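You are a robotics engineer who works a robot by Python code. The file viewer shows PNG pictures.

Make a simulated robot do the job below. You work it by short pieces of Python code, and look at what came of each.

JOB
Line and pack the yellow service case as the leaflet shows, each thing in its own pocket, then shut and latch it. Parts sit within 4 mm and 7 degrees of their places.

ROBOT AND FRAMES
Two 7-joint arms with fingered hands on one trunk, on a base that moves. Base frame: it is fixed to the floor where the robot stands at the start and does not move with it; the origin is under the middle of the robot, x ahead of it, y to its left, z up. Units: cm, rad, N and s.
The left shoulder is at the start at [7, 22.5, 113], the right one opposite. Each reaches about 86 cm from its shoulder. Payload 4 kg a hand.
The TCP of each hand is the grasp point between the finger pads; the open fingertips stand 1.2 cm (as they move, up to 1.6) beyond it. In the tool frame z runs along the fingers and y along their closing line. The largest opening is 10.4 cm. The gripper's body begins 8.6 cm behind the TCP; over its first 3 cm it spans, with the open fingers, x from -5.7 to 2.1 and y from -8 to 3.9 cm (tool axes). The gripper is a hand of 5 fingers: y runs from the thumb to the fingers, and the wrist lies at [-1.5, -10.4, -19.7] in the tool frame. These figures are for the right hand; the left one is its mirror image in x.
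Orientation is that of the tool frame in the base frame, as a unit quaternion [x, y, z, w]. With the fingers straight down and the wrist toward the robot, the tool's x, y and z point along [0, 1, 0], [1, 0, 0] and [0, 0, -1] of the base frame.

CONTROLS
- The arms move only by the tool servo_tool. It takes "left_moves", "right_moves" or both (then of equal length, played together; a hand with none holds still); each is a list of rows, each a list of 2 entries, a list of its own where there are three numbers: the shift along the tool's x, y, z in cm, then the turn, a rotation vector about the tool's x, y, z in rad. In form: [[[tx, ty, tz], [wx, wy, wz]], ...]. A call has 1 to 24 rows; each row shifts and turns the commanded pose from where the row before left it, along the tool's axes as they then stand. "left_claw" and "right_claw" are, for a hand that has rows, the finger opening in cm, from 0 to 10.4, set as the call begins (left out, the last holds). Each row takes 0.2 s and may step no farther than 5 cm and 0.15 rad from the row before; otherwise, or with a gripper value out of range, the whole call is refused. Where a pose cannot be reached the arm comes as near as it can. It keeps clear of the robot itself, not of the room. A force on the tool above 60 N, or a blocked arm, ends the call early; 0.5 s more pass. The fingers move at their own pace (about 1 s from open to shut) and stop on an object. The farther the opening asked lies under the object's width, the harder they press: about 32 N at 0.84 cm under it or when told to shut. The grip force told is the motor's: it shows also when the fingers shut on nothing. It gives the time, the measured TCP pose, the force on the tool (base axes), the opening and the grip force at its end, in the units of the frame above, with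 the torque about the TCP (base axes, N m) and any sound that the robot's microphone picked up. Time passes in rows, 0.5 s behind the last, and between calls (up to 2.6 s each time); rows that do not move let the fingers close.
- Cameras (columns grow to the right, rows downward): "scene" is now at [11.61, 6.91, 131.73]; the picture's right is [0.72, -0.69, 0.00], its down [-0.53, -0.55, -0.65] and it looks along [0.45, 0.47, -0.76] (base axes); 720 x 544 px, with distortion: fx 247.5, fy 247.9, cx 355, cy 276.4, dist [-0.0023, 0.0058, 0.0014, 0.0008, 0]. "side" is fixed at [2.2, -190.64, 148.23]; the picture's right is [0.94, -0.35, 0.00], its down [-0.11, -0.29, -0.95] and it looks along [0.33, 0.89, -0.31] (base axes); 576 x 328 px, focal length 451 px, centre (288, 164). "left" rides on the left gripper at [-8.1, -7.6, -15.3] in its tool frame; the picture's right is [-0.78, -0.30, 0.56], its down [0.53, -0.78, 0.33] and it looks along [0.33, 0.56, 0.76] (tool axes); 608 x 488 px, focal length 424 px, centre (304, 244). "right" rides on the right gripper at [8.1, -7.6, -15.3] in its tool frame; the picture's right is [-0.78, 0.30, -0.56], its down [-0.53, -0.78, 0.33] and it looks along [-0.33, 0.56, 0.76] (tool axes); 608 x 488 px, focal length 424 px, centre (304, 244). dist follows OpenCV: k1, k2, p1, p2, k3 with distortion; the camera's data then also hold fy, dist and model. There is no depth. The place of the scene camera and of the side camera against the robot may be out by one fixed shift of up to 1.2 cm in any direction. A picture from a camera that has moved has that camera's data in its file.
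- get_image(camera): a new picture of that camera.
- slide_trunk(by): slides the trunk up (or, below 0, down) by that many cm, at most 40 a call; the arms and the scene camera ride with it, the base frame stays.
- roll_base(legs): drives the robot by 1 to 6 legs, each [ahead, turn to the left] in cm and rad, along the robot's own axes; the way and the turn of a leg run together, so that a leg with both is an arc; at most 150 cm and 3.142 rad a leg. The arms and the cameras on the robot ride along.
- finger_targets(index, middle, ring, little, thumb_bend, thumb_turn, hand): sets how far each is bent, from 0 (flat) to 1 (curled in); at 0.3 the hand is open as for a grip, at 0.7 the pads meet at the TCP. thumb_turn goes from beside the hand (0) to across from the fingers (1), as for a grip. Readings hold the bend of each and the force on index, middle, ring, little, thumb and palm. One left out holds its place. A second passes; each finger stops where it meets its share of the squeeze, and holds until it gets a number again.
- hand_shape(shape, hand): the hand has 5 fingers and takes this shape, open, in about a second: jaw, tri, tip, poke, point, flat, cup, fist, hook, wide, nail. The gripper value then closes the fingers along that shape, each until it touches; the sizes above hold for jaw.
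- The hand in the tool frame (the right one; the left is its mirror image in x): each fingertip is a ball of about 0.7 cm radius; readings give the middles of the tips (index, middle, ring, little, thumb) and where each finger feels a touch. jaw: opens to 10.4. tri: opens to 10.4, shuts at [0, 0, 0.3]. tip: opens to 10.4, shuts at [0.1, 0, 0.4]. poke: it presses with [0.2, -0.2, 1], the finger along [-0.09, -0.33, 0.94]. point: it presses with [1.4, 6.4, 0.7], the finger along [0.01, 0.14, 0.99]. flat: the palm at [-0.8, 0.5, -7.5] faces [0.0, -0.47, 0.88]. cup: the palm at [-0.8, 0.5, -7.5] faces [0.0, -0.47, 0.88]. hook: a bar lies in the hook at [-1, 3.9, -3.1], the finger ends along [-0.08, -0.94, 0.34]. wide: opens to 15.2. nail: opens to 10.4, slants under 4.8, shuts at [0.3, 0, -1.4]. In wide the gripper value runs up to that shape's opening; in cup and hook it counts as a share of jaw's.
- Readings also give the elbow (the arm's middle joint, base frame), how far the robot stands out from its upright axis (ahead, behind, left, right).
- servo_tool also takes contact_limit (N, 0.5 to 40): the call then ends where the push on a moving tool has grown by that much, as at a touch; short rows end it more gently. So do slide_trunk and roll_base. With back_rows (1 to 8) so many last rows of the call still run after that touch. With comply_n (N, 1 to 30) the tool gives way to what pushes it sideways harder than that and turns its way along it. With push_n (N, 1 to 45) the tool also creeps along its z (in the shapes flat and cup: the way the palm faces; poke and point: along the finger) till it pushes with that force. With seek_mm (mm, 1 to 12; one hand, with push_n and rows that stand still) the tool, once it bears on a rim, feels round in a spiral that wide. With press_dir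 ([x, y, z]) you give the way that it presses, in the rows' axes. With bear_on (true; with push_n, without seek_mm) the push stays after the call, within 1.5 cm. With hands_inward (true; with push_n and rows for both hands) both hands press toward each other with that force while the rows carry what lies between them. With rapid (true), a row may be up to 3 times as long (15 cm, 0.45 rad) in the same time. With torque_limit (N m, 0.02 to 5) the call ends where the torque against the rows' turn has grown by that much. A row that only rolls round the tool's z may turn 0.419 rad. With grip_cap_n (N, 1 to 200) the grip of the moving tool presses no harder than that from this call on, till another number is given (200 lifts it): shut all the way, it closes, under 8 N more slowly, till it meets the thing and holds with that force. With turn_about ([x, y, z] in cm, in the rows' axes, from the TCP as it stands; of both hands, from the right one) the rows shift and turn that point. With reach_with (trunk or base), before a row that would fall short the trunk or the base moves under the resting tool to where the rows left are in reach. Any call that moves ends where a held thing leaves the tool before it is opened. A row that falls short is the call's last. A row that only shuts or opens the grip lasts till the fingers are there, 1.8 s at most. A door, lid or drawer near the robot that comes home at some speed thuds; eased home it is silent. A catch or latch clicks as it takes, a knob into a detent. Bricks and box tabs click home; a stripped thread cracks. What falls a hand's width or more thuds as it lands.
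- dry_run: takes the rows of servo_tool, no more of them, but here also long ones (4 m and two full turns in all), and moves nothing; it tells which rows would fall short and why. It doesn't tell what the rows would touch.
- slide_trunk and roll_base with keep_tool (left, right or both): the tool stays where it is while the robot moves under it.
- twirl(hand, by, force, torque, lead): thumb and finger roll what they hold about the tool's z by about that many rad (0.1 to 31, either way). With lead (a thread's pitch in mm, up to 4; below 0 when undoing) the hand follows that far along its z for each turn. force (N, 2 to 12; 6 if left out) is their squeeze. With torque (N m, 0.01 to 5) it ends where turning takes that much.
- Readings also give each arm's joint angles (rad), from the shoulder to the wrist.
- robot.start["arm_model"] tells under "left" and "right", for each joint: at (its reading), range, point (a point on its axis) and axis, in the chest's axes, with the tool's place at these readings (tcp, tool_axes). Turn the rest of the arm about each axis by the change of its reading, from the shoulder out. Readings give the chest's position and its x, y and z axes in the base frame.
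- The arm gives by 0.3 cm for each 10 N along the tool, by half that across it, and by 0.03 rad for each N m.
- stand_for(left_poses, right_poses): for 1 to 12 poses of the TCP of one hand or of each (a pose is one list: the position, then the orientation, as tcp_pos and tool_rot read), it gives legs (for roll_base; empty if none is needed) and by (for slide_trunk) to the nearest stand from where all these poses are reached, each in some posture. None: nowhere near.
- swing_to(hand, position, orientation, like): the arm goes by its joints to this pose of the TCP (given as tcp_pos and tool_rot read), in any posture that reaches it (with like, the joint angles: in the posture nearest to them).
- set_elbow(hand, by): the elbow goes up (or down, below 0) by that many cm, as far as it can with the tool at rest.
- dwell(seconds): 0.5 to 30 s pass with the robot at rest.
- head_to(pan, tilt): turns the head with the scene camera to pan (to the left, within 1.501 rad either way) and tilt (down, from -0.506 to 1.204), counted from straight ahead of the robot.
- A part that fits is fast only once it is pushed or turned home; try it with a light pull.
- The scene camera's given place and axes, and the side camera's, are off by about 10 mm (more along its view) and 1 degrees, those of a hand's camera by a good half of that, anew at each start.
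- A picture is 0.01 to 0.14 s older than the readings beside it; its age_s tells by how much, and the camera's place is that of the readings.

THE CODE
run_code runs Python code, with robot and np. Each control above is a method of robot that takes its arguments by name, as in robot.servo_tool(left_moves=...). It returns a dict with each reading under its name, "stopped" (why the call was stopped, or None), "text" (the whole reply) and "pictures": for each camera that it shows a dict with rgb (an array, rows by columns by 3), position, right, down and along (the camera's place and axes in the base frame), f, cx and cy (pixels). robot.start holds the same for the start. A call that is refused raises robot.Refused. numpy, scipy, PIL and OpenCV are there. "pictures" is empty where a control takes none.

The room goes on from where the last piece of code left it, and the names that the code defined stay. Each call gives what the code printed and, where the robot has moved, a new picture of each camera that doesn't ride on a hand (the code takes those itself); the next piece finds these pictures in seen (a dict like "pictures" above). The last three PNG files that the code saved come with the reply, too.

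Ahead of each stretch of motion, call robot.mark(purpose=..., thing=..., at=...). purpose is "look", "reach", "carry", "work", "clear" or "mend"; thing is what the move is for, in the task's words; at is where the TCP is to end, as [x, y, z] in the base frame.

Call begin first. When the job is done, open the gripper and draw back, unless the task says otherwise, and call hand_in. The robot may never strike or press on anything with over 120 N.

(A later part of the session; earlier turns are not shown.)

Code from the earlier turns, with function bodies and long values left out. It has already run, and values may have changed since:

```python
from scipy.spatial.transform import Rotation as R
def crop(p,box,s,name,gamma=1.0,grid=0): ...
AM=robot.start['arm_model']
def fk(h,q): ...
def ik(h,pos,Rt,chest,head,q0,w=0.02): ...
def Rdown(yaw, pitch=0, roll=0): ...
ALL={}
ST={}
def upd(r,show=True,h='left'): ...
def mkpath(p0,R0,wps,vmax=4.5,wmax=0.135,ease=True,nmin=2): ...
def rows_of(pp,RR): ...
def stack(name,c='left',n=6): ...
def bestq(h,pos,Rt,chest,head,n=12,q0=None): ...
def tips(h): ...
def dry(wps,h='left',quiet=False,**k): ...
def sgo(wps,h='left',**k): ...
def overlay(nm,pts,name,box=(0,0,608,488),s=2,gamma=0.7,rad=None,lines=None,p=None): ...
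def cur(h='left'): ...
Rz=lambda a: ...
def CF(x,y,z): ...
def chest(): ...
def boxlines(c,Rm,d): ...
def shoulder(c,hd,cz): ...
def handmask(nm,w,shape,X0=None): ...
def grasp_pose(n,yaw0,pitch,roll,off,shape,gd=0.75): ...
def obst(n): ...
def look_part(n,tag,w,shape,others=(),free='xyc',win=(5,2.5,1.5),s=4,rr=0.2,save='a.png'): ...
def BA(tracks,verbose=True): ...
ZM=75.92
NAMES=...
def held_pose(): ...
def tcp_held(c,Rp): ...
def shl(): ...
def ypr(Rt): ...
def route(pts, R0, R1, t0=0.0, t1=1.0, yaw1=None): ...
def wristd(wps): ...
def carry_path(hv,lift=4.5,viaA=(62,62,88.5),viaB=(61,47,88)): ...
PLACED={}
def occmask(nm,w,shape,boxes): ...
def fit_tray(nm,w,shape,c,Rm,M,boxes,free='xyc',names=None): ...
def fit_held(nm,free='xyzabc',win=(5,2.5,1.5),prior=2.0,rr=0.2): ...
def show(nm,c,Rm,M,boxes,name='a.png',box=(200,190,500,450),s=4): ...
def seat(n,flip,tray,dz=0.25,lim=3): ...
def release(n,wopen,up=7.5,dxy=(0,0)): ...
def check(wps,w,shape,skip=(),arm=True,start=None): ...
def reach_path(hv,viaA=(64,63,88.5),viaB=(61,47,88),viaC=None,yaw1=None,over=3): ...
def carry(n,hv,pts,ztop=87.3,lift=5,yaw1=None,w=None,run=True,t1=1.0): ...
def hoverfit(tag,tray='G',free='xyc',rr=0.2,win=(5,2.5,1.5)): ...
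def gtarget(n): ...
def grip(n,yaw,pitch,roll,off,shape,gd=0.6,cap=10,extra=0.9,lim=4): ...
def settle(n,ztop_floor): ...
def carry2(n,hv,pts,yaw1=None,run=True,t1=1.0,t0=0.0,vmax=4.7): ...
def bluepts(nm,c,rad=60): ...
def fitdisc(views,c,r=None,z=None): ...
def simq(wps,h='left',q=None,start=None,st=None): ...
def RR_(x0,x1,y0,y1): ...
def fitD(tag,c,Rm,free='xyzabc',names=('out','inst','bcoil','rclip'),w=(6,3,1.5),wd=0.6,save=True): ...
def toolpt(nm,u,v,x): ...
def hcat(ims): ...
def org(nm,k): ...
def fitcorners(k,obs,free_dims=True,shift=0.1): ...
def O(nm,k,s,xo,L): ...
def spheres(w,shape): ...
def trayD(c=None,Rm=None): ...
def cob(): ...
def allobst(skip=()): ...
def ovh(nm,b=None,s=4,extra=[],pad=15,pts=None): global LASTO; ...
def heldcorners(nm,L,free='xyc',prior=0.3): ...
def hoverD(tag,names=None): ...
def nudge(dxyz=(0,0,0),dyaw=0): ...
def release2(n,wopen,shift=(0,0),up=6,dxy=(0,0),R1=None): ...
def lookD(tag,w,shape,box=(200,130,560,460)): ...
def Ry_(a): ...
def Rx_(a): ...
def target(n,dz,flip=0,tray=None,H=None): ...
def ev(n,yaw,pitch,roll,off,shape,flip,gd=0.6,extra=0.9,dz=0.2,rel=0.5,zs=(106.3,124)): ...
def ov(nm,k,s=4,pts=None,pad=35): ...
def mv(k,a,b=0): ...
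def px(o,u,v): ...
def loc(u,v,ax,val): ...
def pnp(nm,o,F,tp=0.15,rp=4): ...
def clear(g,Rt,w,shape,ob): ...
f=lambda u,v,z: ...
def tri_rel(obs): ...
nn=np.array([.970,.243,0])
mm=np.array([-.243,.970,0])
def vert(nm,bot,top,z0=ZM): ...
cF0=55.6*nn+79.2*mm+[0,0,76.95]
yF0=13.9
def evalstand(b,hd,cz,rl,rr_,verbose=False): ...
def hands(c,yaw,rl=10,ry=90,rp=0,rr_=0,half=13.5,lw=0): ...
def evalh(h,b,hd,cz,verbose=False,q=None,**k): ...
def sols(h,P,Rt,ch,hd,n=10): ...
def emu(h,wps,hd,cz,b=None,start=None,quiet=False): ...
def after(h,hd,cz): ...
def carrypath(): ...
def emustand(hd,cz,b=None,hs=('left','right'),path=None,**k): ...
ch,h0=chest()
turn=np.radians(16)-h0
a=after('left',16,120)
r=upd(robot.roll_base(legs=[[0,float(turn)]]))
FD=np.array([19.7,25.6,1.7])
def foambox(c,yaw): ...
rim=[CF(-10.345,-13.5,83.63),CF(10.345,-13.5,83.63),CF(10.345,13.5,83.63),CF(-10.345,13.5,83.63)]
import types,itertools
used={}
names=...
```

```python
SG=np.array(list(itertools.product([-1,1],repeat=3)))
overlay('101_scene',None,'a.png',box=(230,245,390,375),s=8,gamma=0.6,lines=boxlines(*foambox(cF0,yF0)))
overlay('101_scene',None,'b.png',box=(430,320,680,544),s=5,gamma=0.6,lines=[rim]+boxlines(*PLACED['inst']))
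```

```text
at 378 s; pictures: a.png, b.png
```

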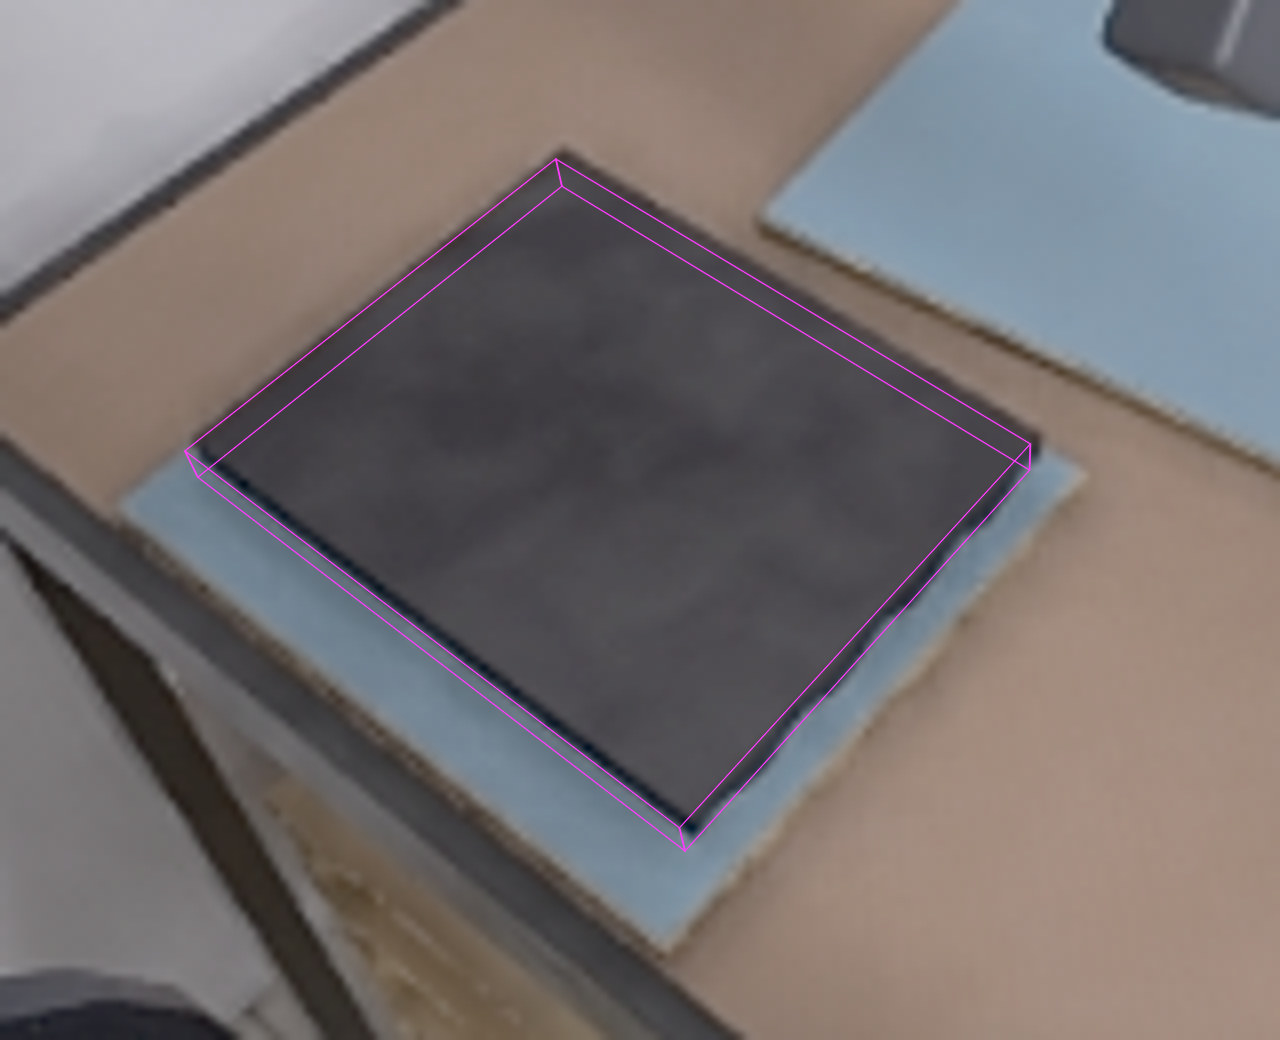

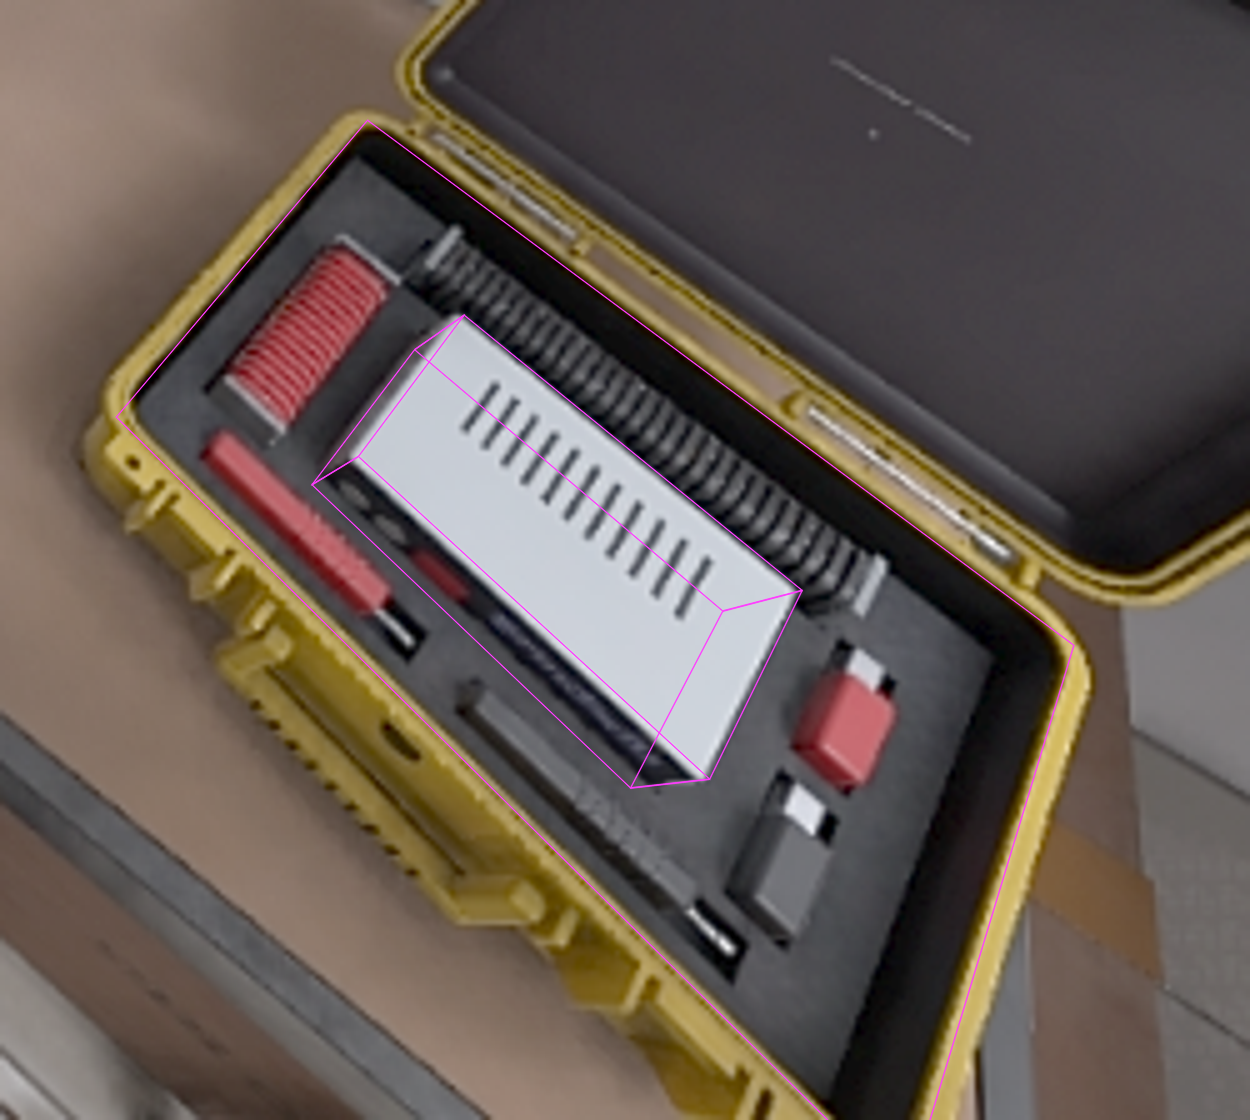

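```python
cF0=56.1*nn+79.2*mm+[0,0,76.95]
HL=hands(cF0,yF0,half=14.2)['left'];print(HL[0],ypr(HL[1]))
wps=[(np.array([40,85,95.]),Rdown(-8,0,-4)),(HL[0]+[0,0,5.5],HL[1])]
q=np.array(ST['left_joint angles']);ch,hd=chest()
pp,RR=mkpath(*cur('left'),wps)
for a,b in zip(pp,RR):
    q,e,pt=ik('left',a,b,ch,hd,q,w=0.05);print(a.round(0),q.round(2),round(e,2),'elb n',round(pt[3]@nn,1),pt[3].round(0))
print(bestq('left',*HL,ch,hd,q0=q))
dry(wps+[HL])
```

```text
[ 31.75 104.3   77.29] [ 13.9   0.  -10. ]
[ 45.  61. 105.] [ 1.62  1.   -1.46  2.25  1.49 -1.05  0.24] 0.0 elb n 41.0 [ 19.  93. 121.]
[ 45.  64. 104.] [ 1.6   1.09 -1.47  2.26  1.49 -1.03  0.23] 0.0 elb n 38.6 [ 16.  94. 121.]
[ 44.  68. 102.] [ 1.56  1.22 -1.49  2.25  1.48 -0.99  0.2 ] 0.0 elb n 34.6 [ 12.  95. 120.]
[ 43.  72. 101.] [ 1.53  1.34 -1.51  2.24  1.47 -0.94  0.17] 0.0 elb n 30.8 [  8.  95. 120.]
[42. 77. 99.] [ 1.49  1.44 -1.53  2.2   1.48 -0.89  0.14] 0.0 elb n 27.5 [  5.  95. 119.]
[41. 81. 97.] [ 1.46  1.53 -1.57  2.15  1.48 -0.83  0.12] 0.0 elb n 24.7 [  2.  94. 119.]
[40. 85. 95.] [ 1.42  1.59 -1.6   2.08  1.5  -0.77  0.1 ] 0.0 elb n 22.7 [ -0.  94. 120.]
[39. 89. 93.] [ 1.39  1.64 -1.64  2.    1.57 -0.69  0.01] 0.0 elb n 21.1 [ -2.  94. 120.]
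[37. 93. 91.] [ 1.36  1.67 -1.69  1.9   1.66 -0.62 -0.1 ] 0.0 elb n 20.2 [ -3.  93. 120.]
[36. 96. 88.] [ 1.34  1.68 -1.75  1.79  1.8  -0.55 -0.23] 0.0 elb n 19.8 [ -3.  93. 120.]
[ 34. 100.  86.] [ 1.33  1.67 -1.82  1.66  1.98 -0.49 -0.4 ] 0.0 elb n 19.9 [ -3.  93. 120.]
[ 33. 103.  84.] [ 1.33  1.65 -1.89  1.55  2.18 -0.45 -0.58] 0.0 elb n 20.5 [ -2.  93. 119.]
[ 32. 104.  83.] [ 1.33  1.64 -1.93  1.49  2.3  -0.44 -0.68] 0.0 elb n 20.9 [ -2.  94. 119.]
(array([-0.31,  1.44, -0.31,  1.37,  2.28, -0.43, -0.76]), np.float64(0.0005344079784073191), np.float64(0.579318524931185), array([[  9.55,  55.14, 119.83],
       [  7.62,  61.87, 119.83],
       [  4.56,  71.2 , 118.64],
       [ -0.99,  93.37, 114.69],
       [  5.23,  98.79, 108.86],
       [ 20.42, 106.55,  96.47],
       [ 23.83, 106.6 ,  92.13]]))
16 rows: every row is in reach
at 378 s; pictures: scene, side
```

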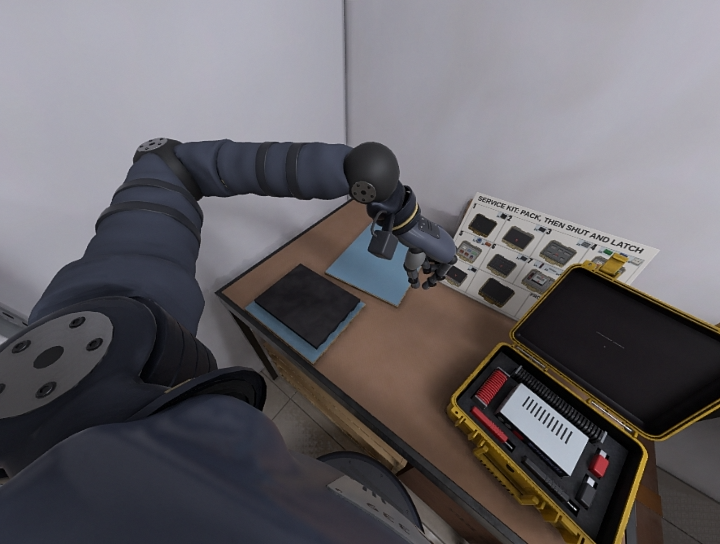

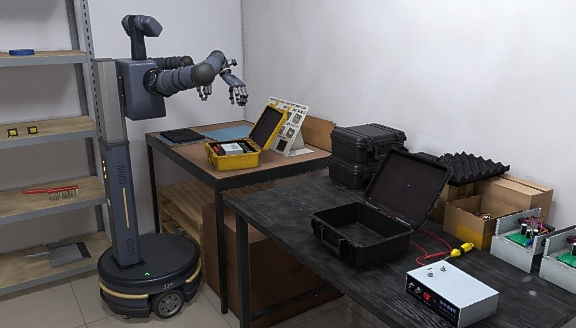

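```python
robot.mark(purpose="reach",thing='top foam',at=wps[-1][0].tolist())
r=sgo(wps,claw=8.0,vmax=4.0)
print('elbow n',np.array(r['left_elbow'])@nn,r['left_fingertips'])
stack('102','left');overlay('102_left',tips('left')[[0,4]],'a.png',s=2,gamma=0.6,rad=0.7,lines=boxlines(*foambox(cF0,yF0)))
```

```text
t 381.5 stop None | pos [31.75, 104.31, 82.93] F [0.0, -0.2, -0.3] w 7.76 g 0.0
   err [-0.06 -0.18  0.03] [ 0.04  0.1  -0.05] q [ 1.28  1.63 -1.88  1.49  2.3  -0.44 -0.67] elb [-2.12, 93.67, 119.27] chest z 119.78
elbow n 20.70541 [[0.01, 4.72, 0.37], [0.87, -0.34, -4.77], [2.54, -0.77, -5.64], [3.62, -0.82, -6.21], [-0.02, -4.83, 0.34]]
at 381 s; pictures: scene, side, a.png
```

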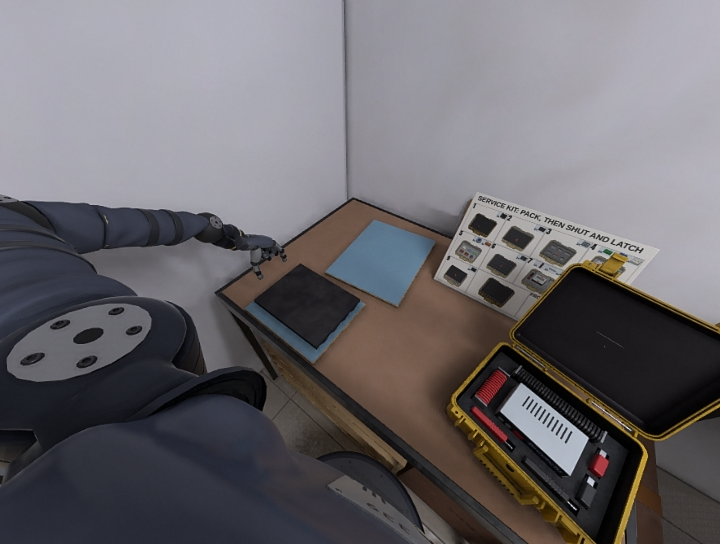

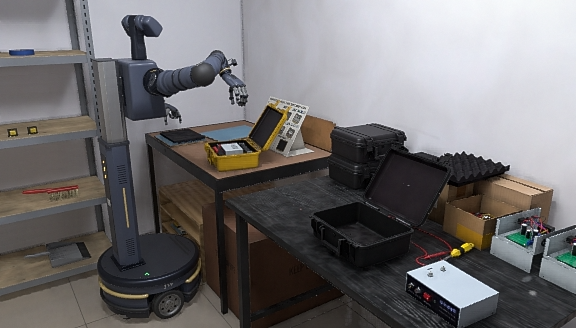

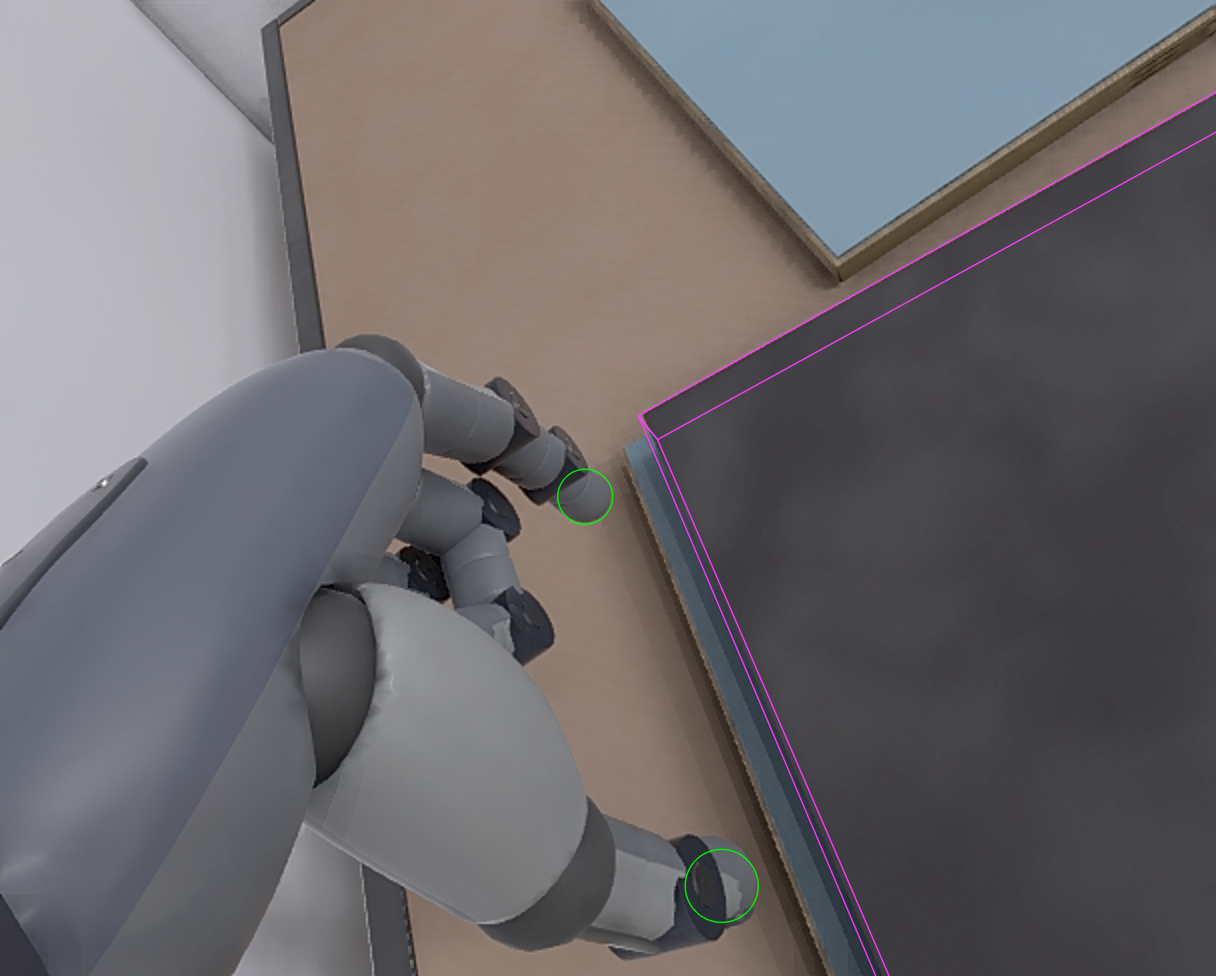

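```python
ch,hd=chest();hdd=np.degrees(hd)
print(emustand(hdd,ch[2],hs=('right',)))
P,Rt=hands(cF0+[0,0,8],yF0,half=14.5)['right'];print(P)
ss=sols('right',P,Rt,ch,hdd,14)
q0=np.array(ST['right_joint angles']);print(q0)
Rc=Rz(hdd)
for q1,mg,el in ss:
    print('end',q1.round(2),round(mg,2),el.round(0))
    # track along the carry
    q=q1;worst=9;E=0;qs=[]
    pp,RR=mkpath(P,Rt,[hands(c,y)['right'] for c,y in carrypath()[1:]])
    for a,b in zip(pp,RR):
        q,e,pt=ik('right',a,b,ch,hd,q,w=0.05);rg=np.array(AM['right']['range']);worst=min(worst,np.minimum(q-rg[:,0],rg[:,1]-q).min());E=max(E,e);qs.append(q)
    print('   carry err',round(E,2),'margin',round(worst,2),'min|q6|',np.abs(np.array(qs)[:,5]).min().round(2),'final',q.round(2))
    for s in np.linspace(0,1,7)[1:-1]:
        a,b,pts=fk('right',q0*(1-s)+q1*s);print('     ',(Rc@a+ch).round(0),'wrist',(Rc@pts[5]+ch).round(0),'elb',(Rc@pts[3]+ch).round(0))
```

```text
([], -10.0)
[39.83 70.59 85.3 ]
[ 2.72  1.36 -2.35  2.4  -1.75  2.   -1.12]
end [ 1.17 -0.04 -1.57  1.44  1.2  -0.89 -0.06] 0.36 [ 48.  30. 107.]
   carry err 0.0 margin 0.3 min|q6| 0.77 final [ 1.09  1.58 -1.56  1.86  2.15 -0.87 -1.39]
      [ 50.  25. 108.] wrist [ 50.  22. 130.] elb [ 38.  -7. 131.]
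      [ 47.  42. 110.] wrist [ 54.  29. 127.] elb [ 44.  -0. 132.]
      [ 50.  57. 114.] wrist [ 55.  37. 122.] elb [ 50.   7. 129.]
      [ 56.  67. 111.] wrist [ 54.  46. 116.] elb [ 53.  16. 123.]
      [55. 72. 97.] wrist [ 50.  54. 110.] elb [ 52.  23. 115.]
end [ 0.68 -0.19 -1.    1.44 -2.39  1.34  2.75] 0.21 [38. 32. 95.]
   carry err 0.0 margin 0.2 min|q6| 1.16 final [-0.29  1.09  0.21  1.86 -1.44  1.35  1.94]
      [ 61.  16. 112.] wrist [ 49.  24. 130.] elb [ 39.  -6. 131.]
      [ 67.  27. 111.] wrist [ 52.  32. 127.] elb [ 47.   2. 130.]
      [ 68.  40. 105.] wrist [ 53.  41. 121.] elb [ 52.  10. 123.]
      [63. 52. 97.] wrist [ 51.  50. 116.] elb [ 52.  19. 113.]
      [53. 62. 89.] wrist [ 47.  56. 110.] elb [ 48.  26. 103.]
end [ 1.84 -0.34 -2.37  1.44 -0.65  0.14  2.67] 0.07 [ 45.  38. 127.]
   carry err 0.0 margin 0.02 min|q6| 0.03 final [ 2.    1.58 -2.47  1.86  2.14 -0.87 -1.39]
      [ 57.  18. 109.] wrist [ 50.  22. 130.] elb [ 38.  -6. 133.]
      [ 61.  27. 107.] wrist [ 53.  29. 128.] elb [ 42.   1. 137.]
      [ 62.  36. 102.] wrist [ 56.  36. 123.] elb [ 46.  10. 138.]
      [59. 47. 96.] wrist [ 55.  45. 118.] elb [ 49.  20. 136.]
      [52. 58. 90.] wrist [ 51.  53. 111.] elb [ 49.  30. 132.]
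at 381 s; pictures: scene, side
```

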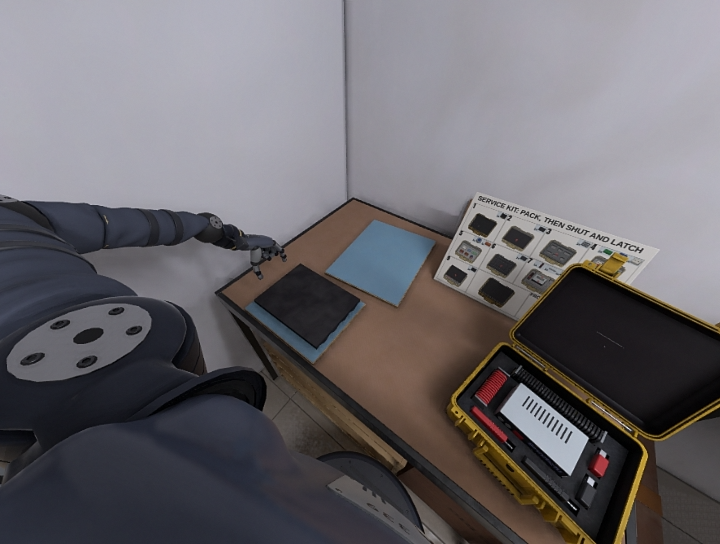

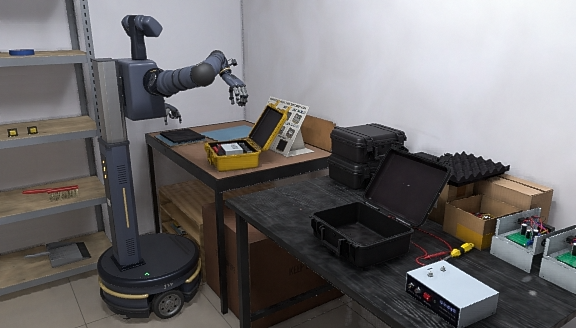

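```python
for cz in(ch[2],ch[2]-4,ch[2]-8):
    out=[]
    for w in carrypath():
        l,by=emustand(hdd,cz,hs=('right',),path=[w]);out.append('ok' if not l and not by else (l,by))
    print(cz,out)
Pg,Rg_=hands(cF0,yF0)['right']
q,e,mg,pt=bestq('right',Pg,Rg_,ch,hd,q0=ss[0][0]);print(q,e,mg,np.linalg.norm(pt[5]-pt[1]))
```

```text
119.78 [([], -10.0), ([], -10.0), ([], -10.0), 'ok', 'ok', 'ok', 'ok']
115.78 ['ok', ([], -10.0), ([], -10.0), 'ok', 'ok', 'ok', 'ok']
111.78 ['ok', 'ok', 'ok', 'ok', 'ok', 'ok', 'ok']
[ 0.99 -0.1  -1.57  1.25  1.12 -0.81 -0.2 ] 0.0002304099125677764 0.30130734832758765 54.241066325170245
at 381 s; pictures: scene, side
```

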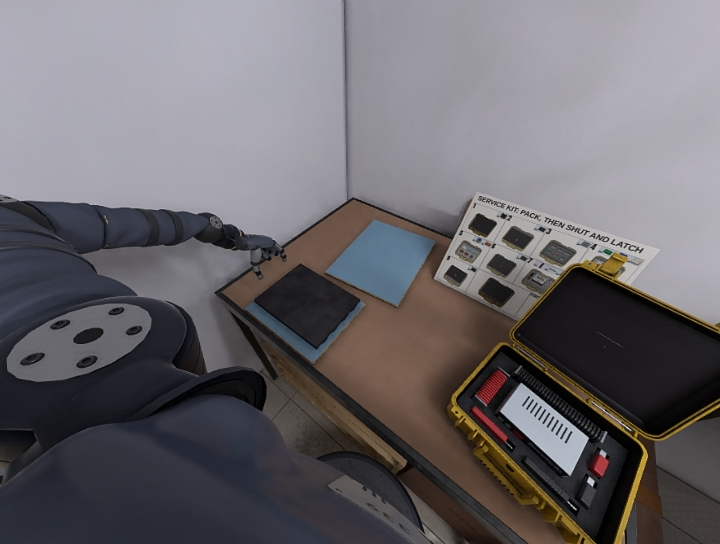

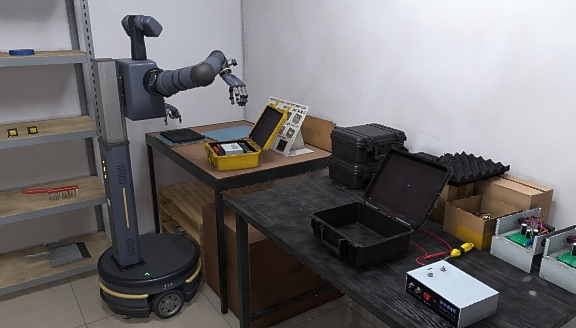

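```python
p0,R0=cur('right')
def swingcheck(q1,verbose=False):
    A_=[];W=[]
    for s in np.linspace(0,1,21):
        a,b,pts=fk('right',q0*(1-s)+q1*s);A_.append(Rc@a+ch);W.append(Rc@pts[5]+ch)
    A_=np.array(A_);u=A_[-1]-A_[0];t=np.clip((A_-A_[0])@u/(u@u),0,1);dev=np.linalg.norm(A_-A_[0]-np.outer(t,u),axis=1).max()
    return round(dev,1),'zmin',A_[:,2].min().round(1),'xmax',A_[:,0].max().round(1),'wrist zmin',np.array(W)[:,2].min().round(1)
print(swingcheck(ss[0][0]))
for pos,yaw,pit in(((44,60,97),100,0),((44,60,100),100,15),((45,58,102),100,25),((46,52,102),95,20),((46,50,100),80,10),((45,62,100),100,30)):
    Rt_=Rdown(yaw,pit);q,e,mg,pt=bestq('right',np.array(pos,float),Rt_,ch,hd,q0=ss[0][0]);print(pos,yaw,pit,q.round(2),round(e,2),round(mg,2),swingcheck(q))
```

```text
(np.float64(25.9), 'zmin', np.float64(85.3), 'xmax', np.float64(57.1), 'wrist zmin', np.float64(105.0))
(44, 60, 97) 100 0 [ 1.32  0.3  -1.39  1.85  1.33 -1.09  0.05] 0.0 0.66 (np.float64(24.7), 'zmin', np.float64(97.0), 'xmax', np.float64(56.6), 'wrist zmin', np.float64(116.7))
(44, 60, 100) 100 15 [ 1.24  0.43 -1.32  1.96  1.33 -0.88 -0.  ] 0.0 0.55 (np.float64(21.3), 'zmin', np.float64(100.0), 'xmax', np.float64(53.7), 'wrist zmin', np.float64(116.3))
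(45, 58, 102) 100 25 [ 1.18  0.57 -1.26  2.03  1.43 -0.71 -0.13] 0.0 0.48 (np.float64(20.0), 'zmin', np.float64(102.0), 'xmax', np.float64(53.3), 'wrist zmin', np.float64(115.5))
(46, 52, 102) 95 20 [ 1.33  0.76 -1.4   2.16  1.44 -0.68 -0.01] 0.0 0.35 (np.float64(20.1), 'zmin', np.float64(102.0), 'xmax', np.float64(53.0), 'wrist zmin', np.float64(117.0))
(46, 50, 100) 80 10 [ 1.28  0.72 -1.34  2.27  1.09 -0.98  0.47] 0.0 0.25 (np.float64(20.9), 'zmin', np.float64(100.0), 'xmax', np.float64(52.1), 'wrist zmin', np.float64(117.6))
(45, 62, 100) 100 30 [ 1.13  0.49 -1.32  1.93  1.39 -0.57 -0.18] 0.0 0.58 (np.float64(19.1), 'zmin', np.float64(100.0), 'xmax', np.float64(52.8), 'wrist zmin', np.float64(111.9))
at 381 s; pictures: none, as the robot has not moved
```

```python
pos=np.array([44.,65,97]);Rt_=Rdown(100,38)
q1,e,mg,pt=bestq('right',pos,Rt_,ch,hd,q0=ss[0][0]);sc=swingcheck(q1);print(q1.round(2),e,mg,sc)
assert sc[0]<19
robot.mark(purpose="reach",thing='top foam',at=P.tolist())
r=upd(robot.swing_to(hand='right',position=pos.tolist(),orientation=R.from_matrix(Rt_).as_quat().tolist(),like=q1.tolist()),True,'right')
print(r['right_joint angles'],r['right_elbow'],r['chest position'])
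P,Rt=hands(cF0+[0,0,5.5],yF0,half=14.3)['right']
print(dry([(P,Rt)],'right'),dry([(P,Rt)]+[hands(c,y)['right'] for c,y in carrypath()[1:]],'right'))
```

```text
[ 1.09  0.44 -1.44  1.85  1.44 -0.31 -0.32] 3.9284888643393944e-07 0.6621071141151336 (np.float64(17.7), 'zmin', np.float64(97.0), 'xmax', np.float64(52.1), 'wrist zmin', np.float64(106.1))
t 386.1 stop None | pos [44.05, 65.02, 96.88] F [-0.6, -0.1, 0.0] w 4.39 g 0.0
[1.065, 0.443, -1.414, 1.852, 1.436, -0.333, -0.328] [49.09, 14.0, 105.1] [6.97, 38.34, 119.66]
6 rows: every row is in reach
7 rows: every row is in reach
True True
at 386 s; pictures: scene, side
```

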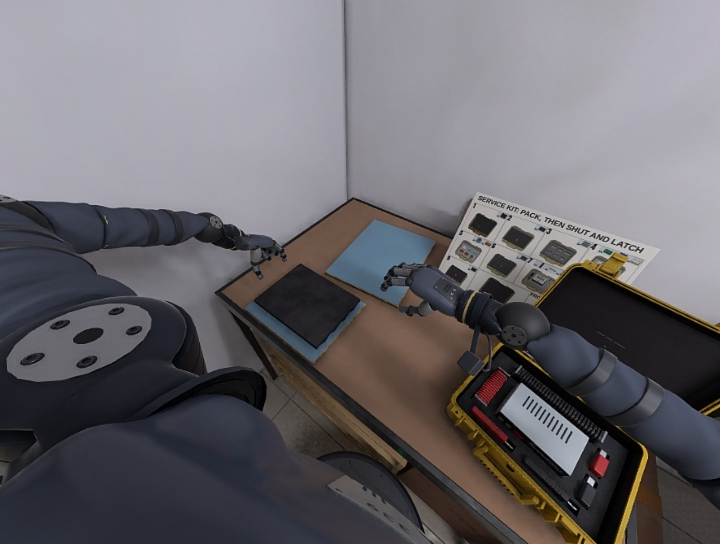

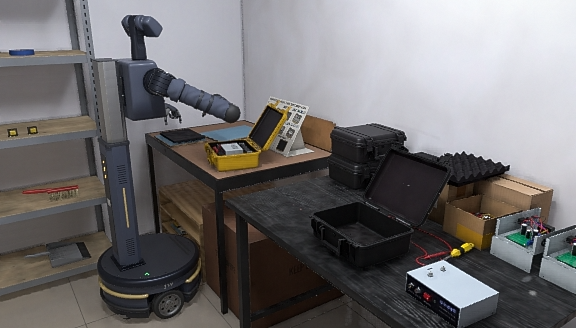

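```python
def hands(c,yaw,half=13.5,halfR=None,rl=10,ry=90,rp=1.5,rr_=None):
    Rf=Rz(yaw);out={}
    Rt=Rdown(yaw,0,-rl);out['left']=(c+Rf@[0,half,0]-Rt@np.array([0,-0.05,0.35]),Rt)
    Rt=Rdown(yaw+ry,rp,RROLL if rr_ is None else rr_);out['right']=(c+Rf@[0,-(halfR or half),0]-Rt@np.array([-1.0,5.9,0.3]),Rt)
    return out
TR=np.array([[0.6,5.9,0.3],[-1.1,5.9,0.4],[-2.8,6,0],[0,-6,0.2]])
for ro in(-4,4):
    a,b=hands(cF0,yF0,rr_=ro)['right'];print(ro,(TR@b.T+a)[:,2])
RROLL=min((-4,4),key=lambda ro:np.ptp((TR@hands(cF0,yF0,rr_=ro)['right'][1].T)[:3,2]));print(RROLL)
P,Rt=hands(cF0+[0,0,4.5],yF0,half=14.3)['right']
r=sgo([(P,Rt)],'right',claw=10.4,vmax=3.0,wmax=0.11)
print(r['right_fingertips'])
stack('103','right');overlay('103_right',tips('right'),'a.png',s=2,gamma=0.6,rad=0.7,lines=boxlines(*foambox(cF0,yF0)))
```

```text
-4 [76.84 76.86 77.38 76.67]
4 [77.06 76.84 77.13 76.81]
4
t 388.1 stop None | pos [39.1, 70.53, 81.69] F [0.1, -0.1, 0.5] w 9.83 g 0.0
   err [ 0.09 -0.24 -0.03] [-0.04 -0.34  0.29] q [ 1.13 -0.04 -1.63  1.38  1.29 -0.79 -0.13] elb [47.6, 30.22, 105.38] chest z 119.66
[[0.55, 5.67, 0.42], [-1.07, 5.87, 0.35], [-2.8, 5.94, 0.04], [-4.29, 5.83, -2.06], [-0.03, -5.95, 0.25]]
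at 388 s; pictures: scene, side, a.png
```

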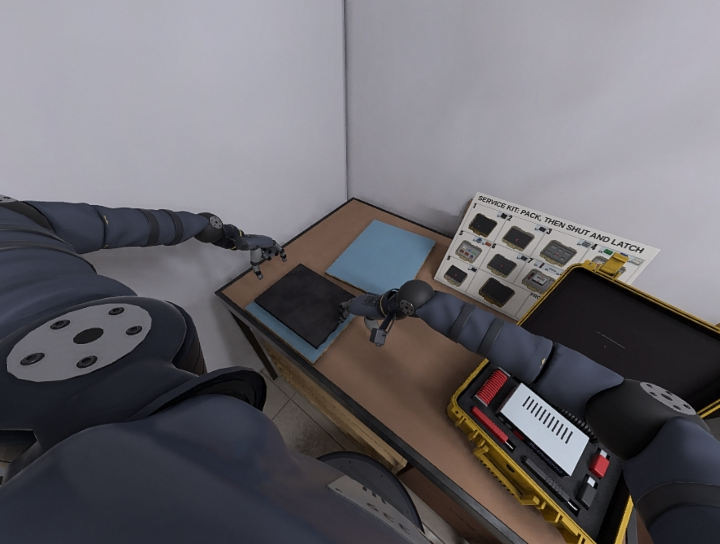

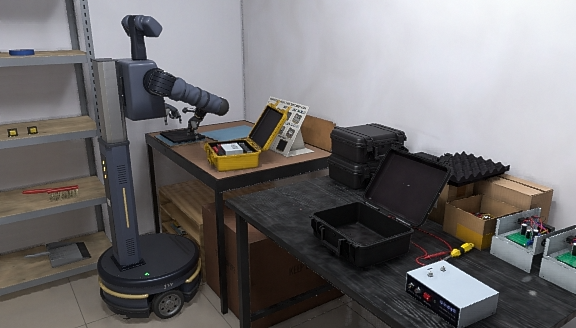

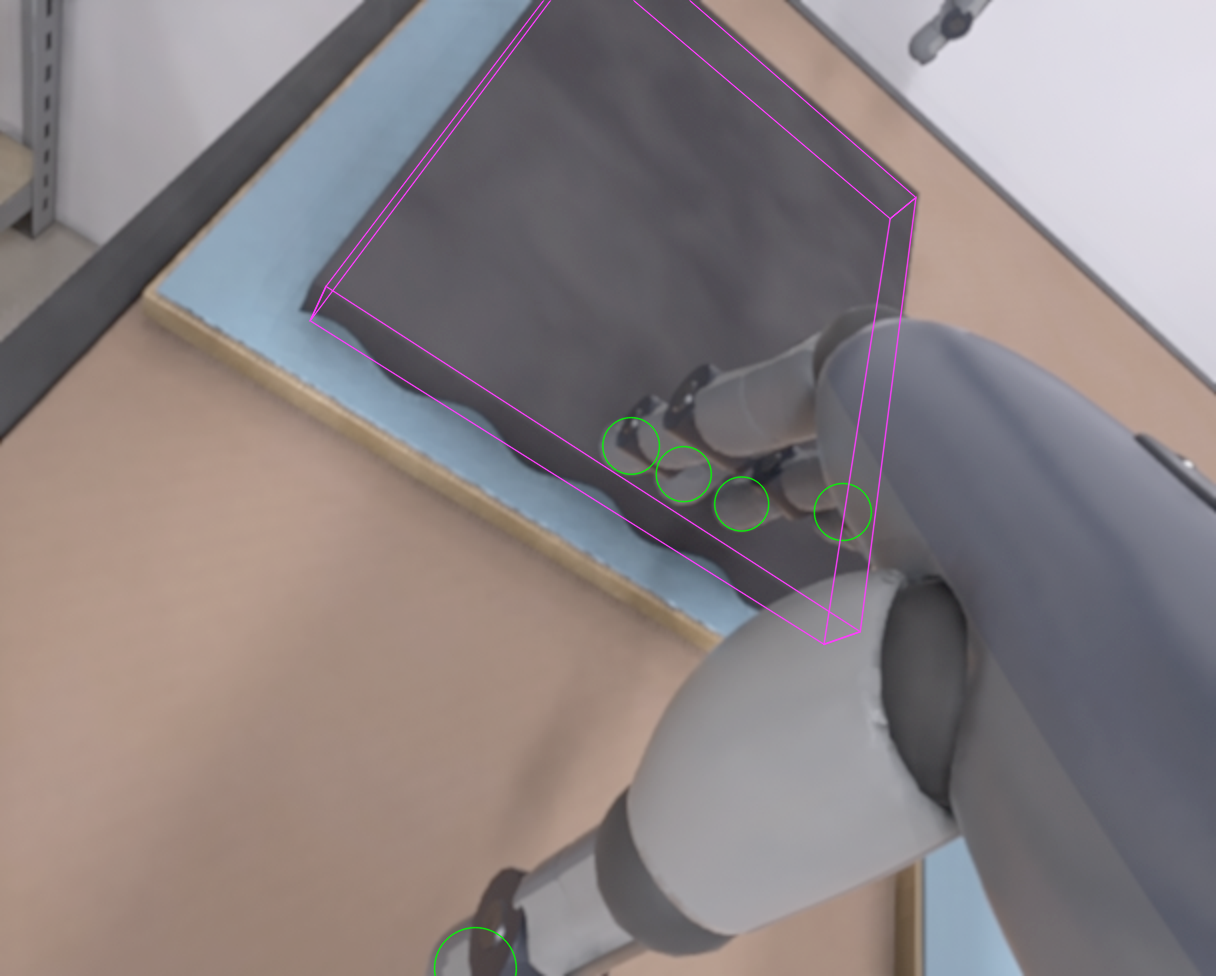

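```python
def both_rows(targets,nrows,start=None):
    # targets: list of dicts hand->(p,R); nrows per leg
    rows={}
    for h in('left','right'):
        st=cur(h) if start is None else start[h];pp=[st[0]];RR=[st[1]]
        for tg_,k in zip(targets,nrows):
            a,b=pp[-1],RR[-1];rv=R.from_matrix(tg_[h][1]@b.T).as_rotvec()
            for i in range(1,k+1): pp.append(a+(tg_[h][0]-a)*i/k);RR.append(R.from_rotvec(rv*i/k).as_matrix()@b)
        rows[h+'_moves']=rows_of(pp,RR)
    return rows
def rep(r):
    upd(r,False);print('t',r['time_s'],'stop',r['stopped'])
    for h in('left','right'): print(' ',h,r[h+'_tcp_pos'],'F',r[h+'_contact_force'],'ff',r[h+'_finger forces'],'elb',r[h+'_elbow'])
    return r
def both(rows,**k):
    t=robot.dry_run(**rows)['text'];assert 'every row is in reach' in t and 'fall short' not in t,t
    return rep(robot.servo_tool(**rows,**k))
cF0=55.95*nn+79.2*mm+[0,0,76.98]
T1=hands(cF0+[0,0,1.3],yF0,half=14.15);T2=hands(cF0,yF0,half=14.1)
rows=both_rows([T1,T2],[4,3])
print(robot.dry_run(**rows)['text'])
robot.mark(purpose="reach",thing='top foam',at=T2['left'][0].tolist())
r=both(rows,contact_limit=3)
for h in('left','right'):
    T_=tips(h);print(h,np.c_[T_@nn,T_@mm,T_[:,2]].round(2))
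stack('104','left');stack('104','right')
overlay('104_left',tips('left')[[0,4]],'a.png',box=(200,130,608,488),s=3,gamma=0.6,rad=0.7,lines=boxlines(*foambox(cF0,yF0)))
overlay('104_right',tips('right'),'b.png',box=(130,60,500,400),s=3,gamma=0.6,rad=0.7,lines=boxlines(*foambox(cF0,yF0)))
```

```text
every row is in reach
left fingertips at the last pose, as now bent (base frame): [[36.4, 105.3, 77.1], [31.1, 105.8, 81.9], [30.2, 107.4, 82.5], [29.8, 108.6, 82.9], [27.2, 103.1, 77.1]]
right fingertips at the last pose, as now bent (base frame): [[36.9, 76.1, 77.1], [38.4, 76.8, 76.9], [40.1, 77.3, 77.1], [41.7, 77.5, 79.1], [40.2, 65.1, 76.9]]
t 391.2 stop stopped in row 7 (right hand): the force on the tool changed by as much as was asked; the commanded pose now lies on the row's line, as far along as the tool got
  left [31.77, 104.24, 77.46] F [-0.8, 0.6, 0.0] ff [0.0, 0.0, 0.0, 0.0, 0.1, 0.0] elb [1.13, 93.94, 117.95]
  right [38.84, 70.94, 77.28] F [0.5, -0.5, 0.7] ff [0.0, 0.8, 0.0, 0.0, 0.0, 0.0] elb [45.84, 30.71, 102.45]
left [[60.84 93.29 77.11]
 [55.79 95.06 82.03]
 [55.37 96.85 82.59]
 [55.32 98.02 82.97]
 [51.29 93.31 77.15]]
right [[54.28 64.98 77.05]
 [55.91 65.16 77.01]
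 [57.65 65.21 77.2 ]
 [59.29 65.03 79.19]
 [54.78 53.35 76.85]]
at 391 s; pictures: scene, side, a.png, b.png
```

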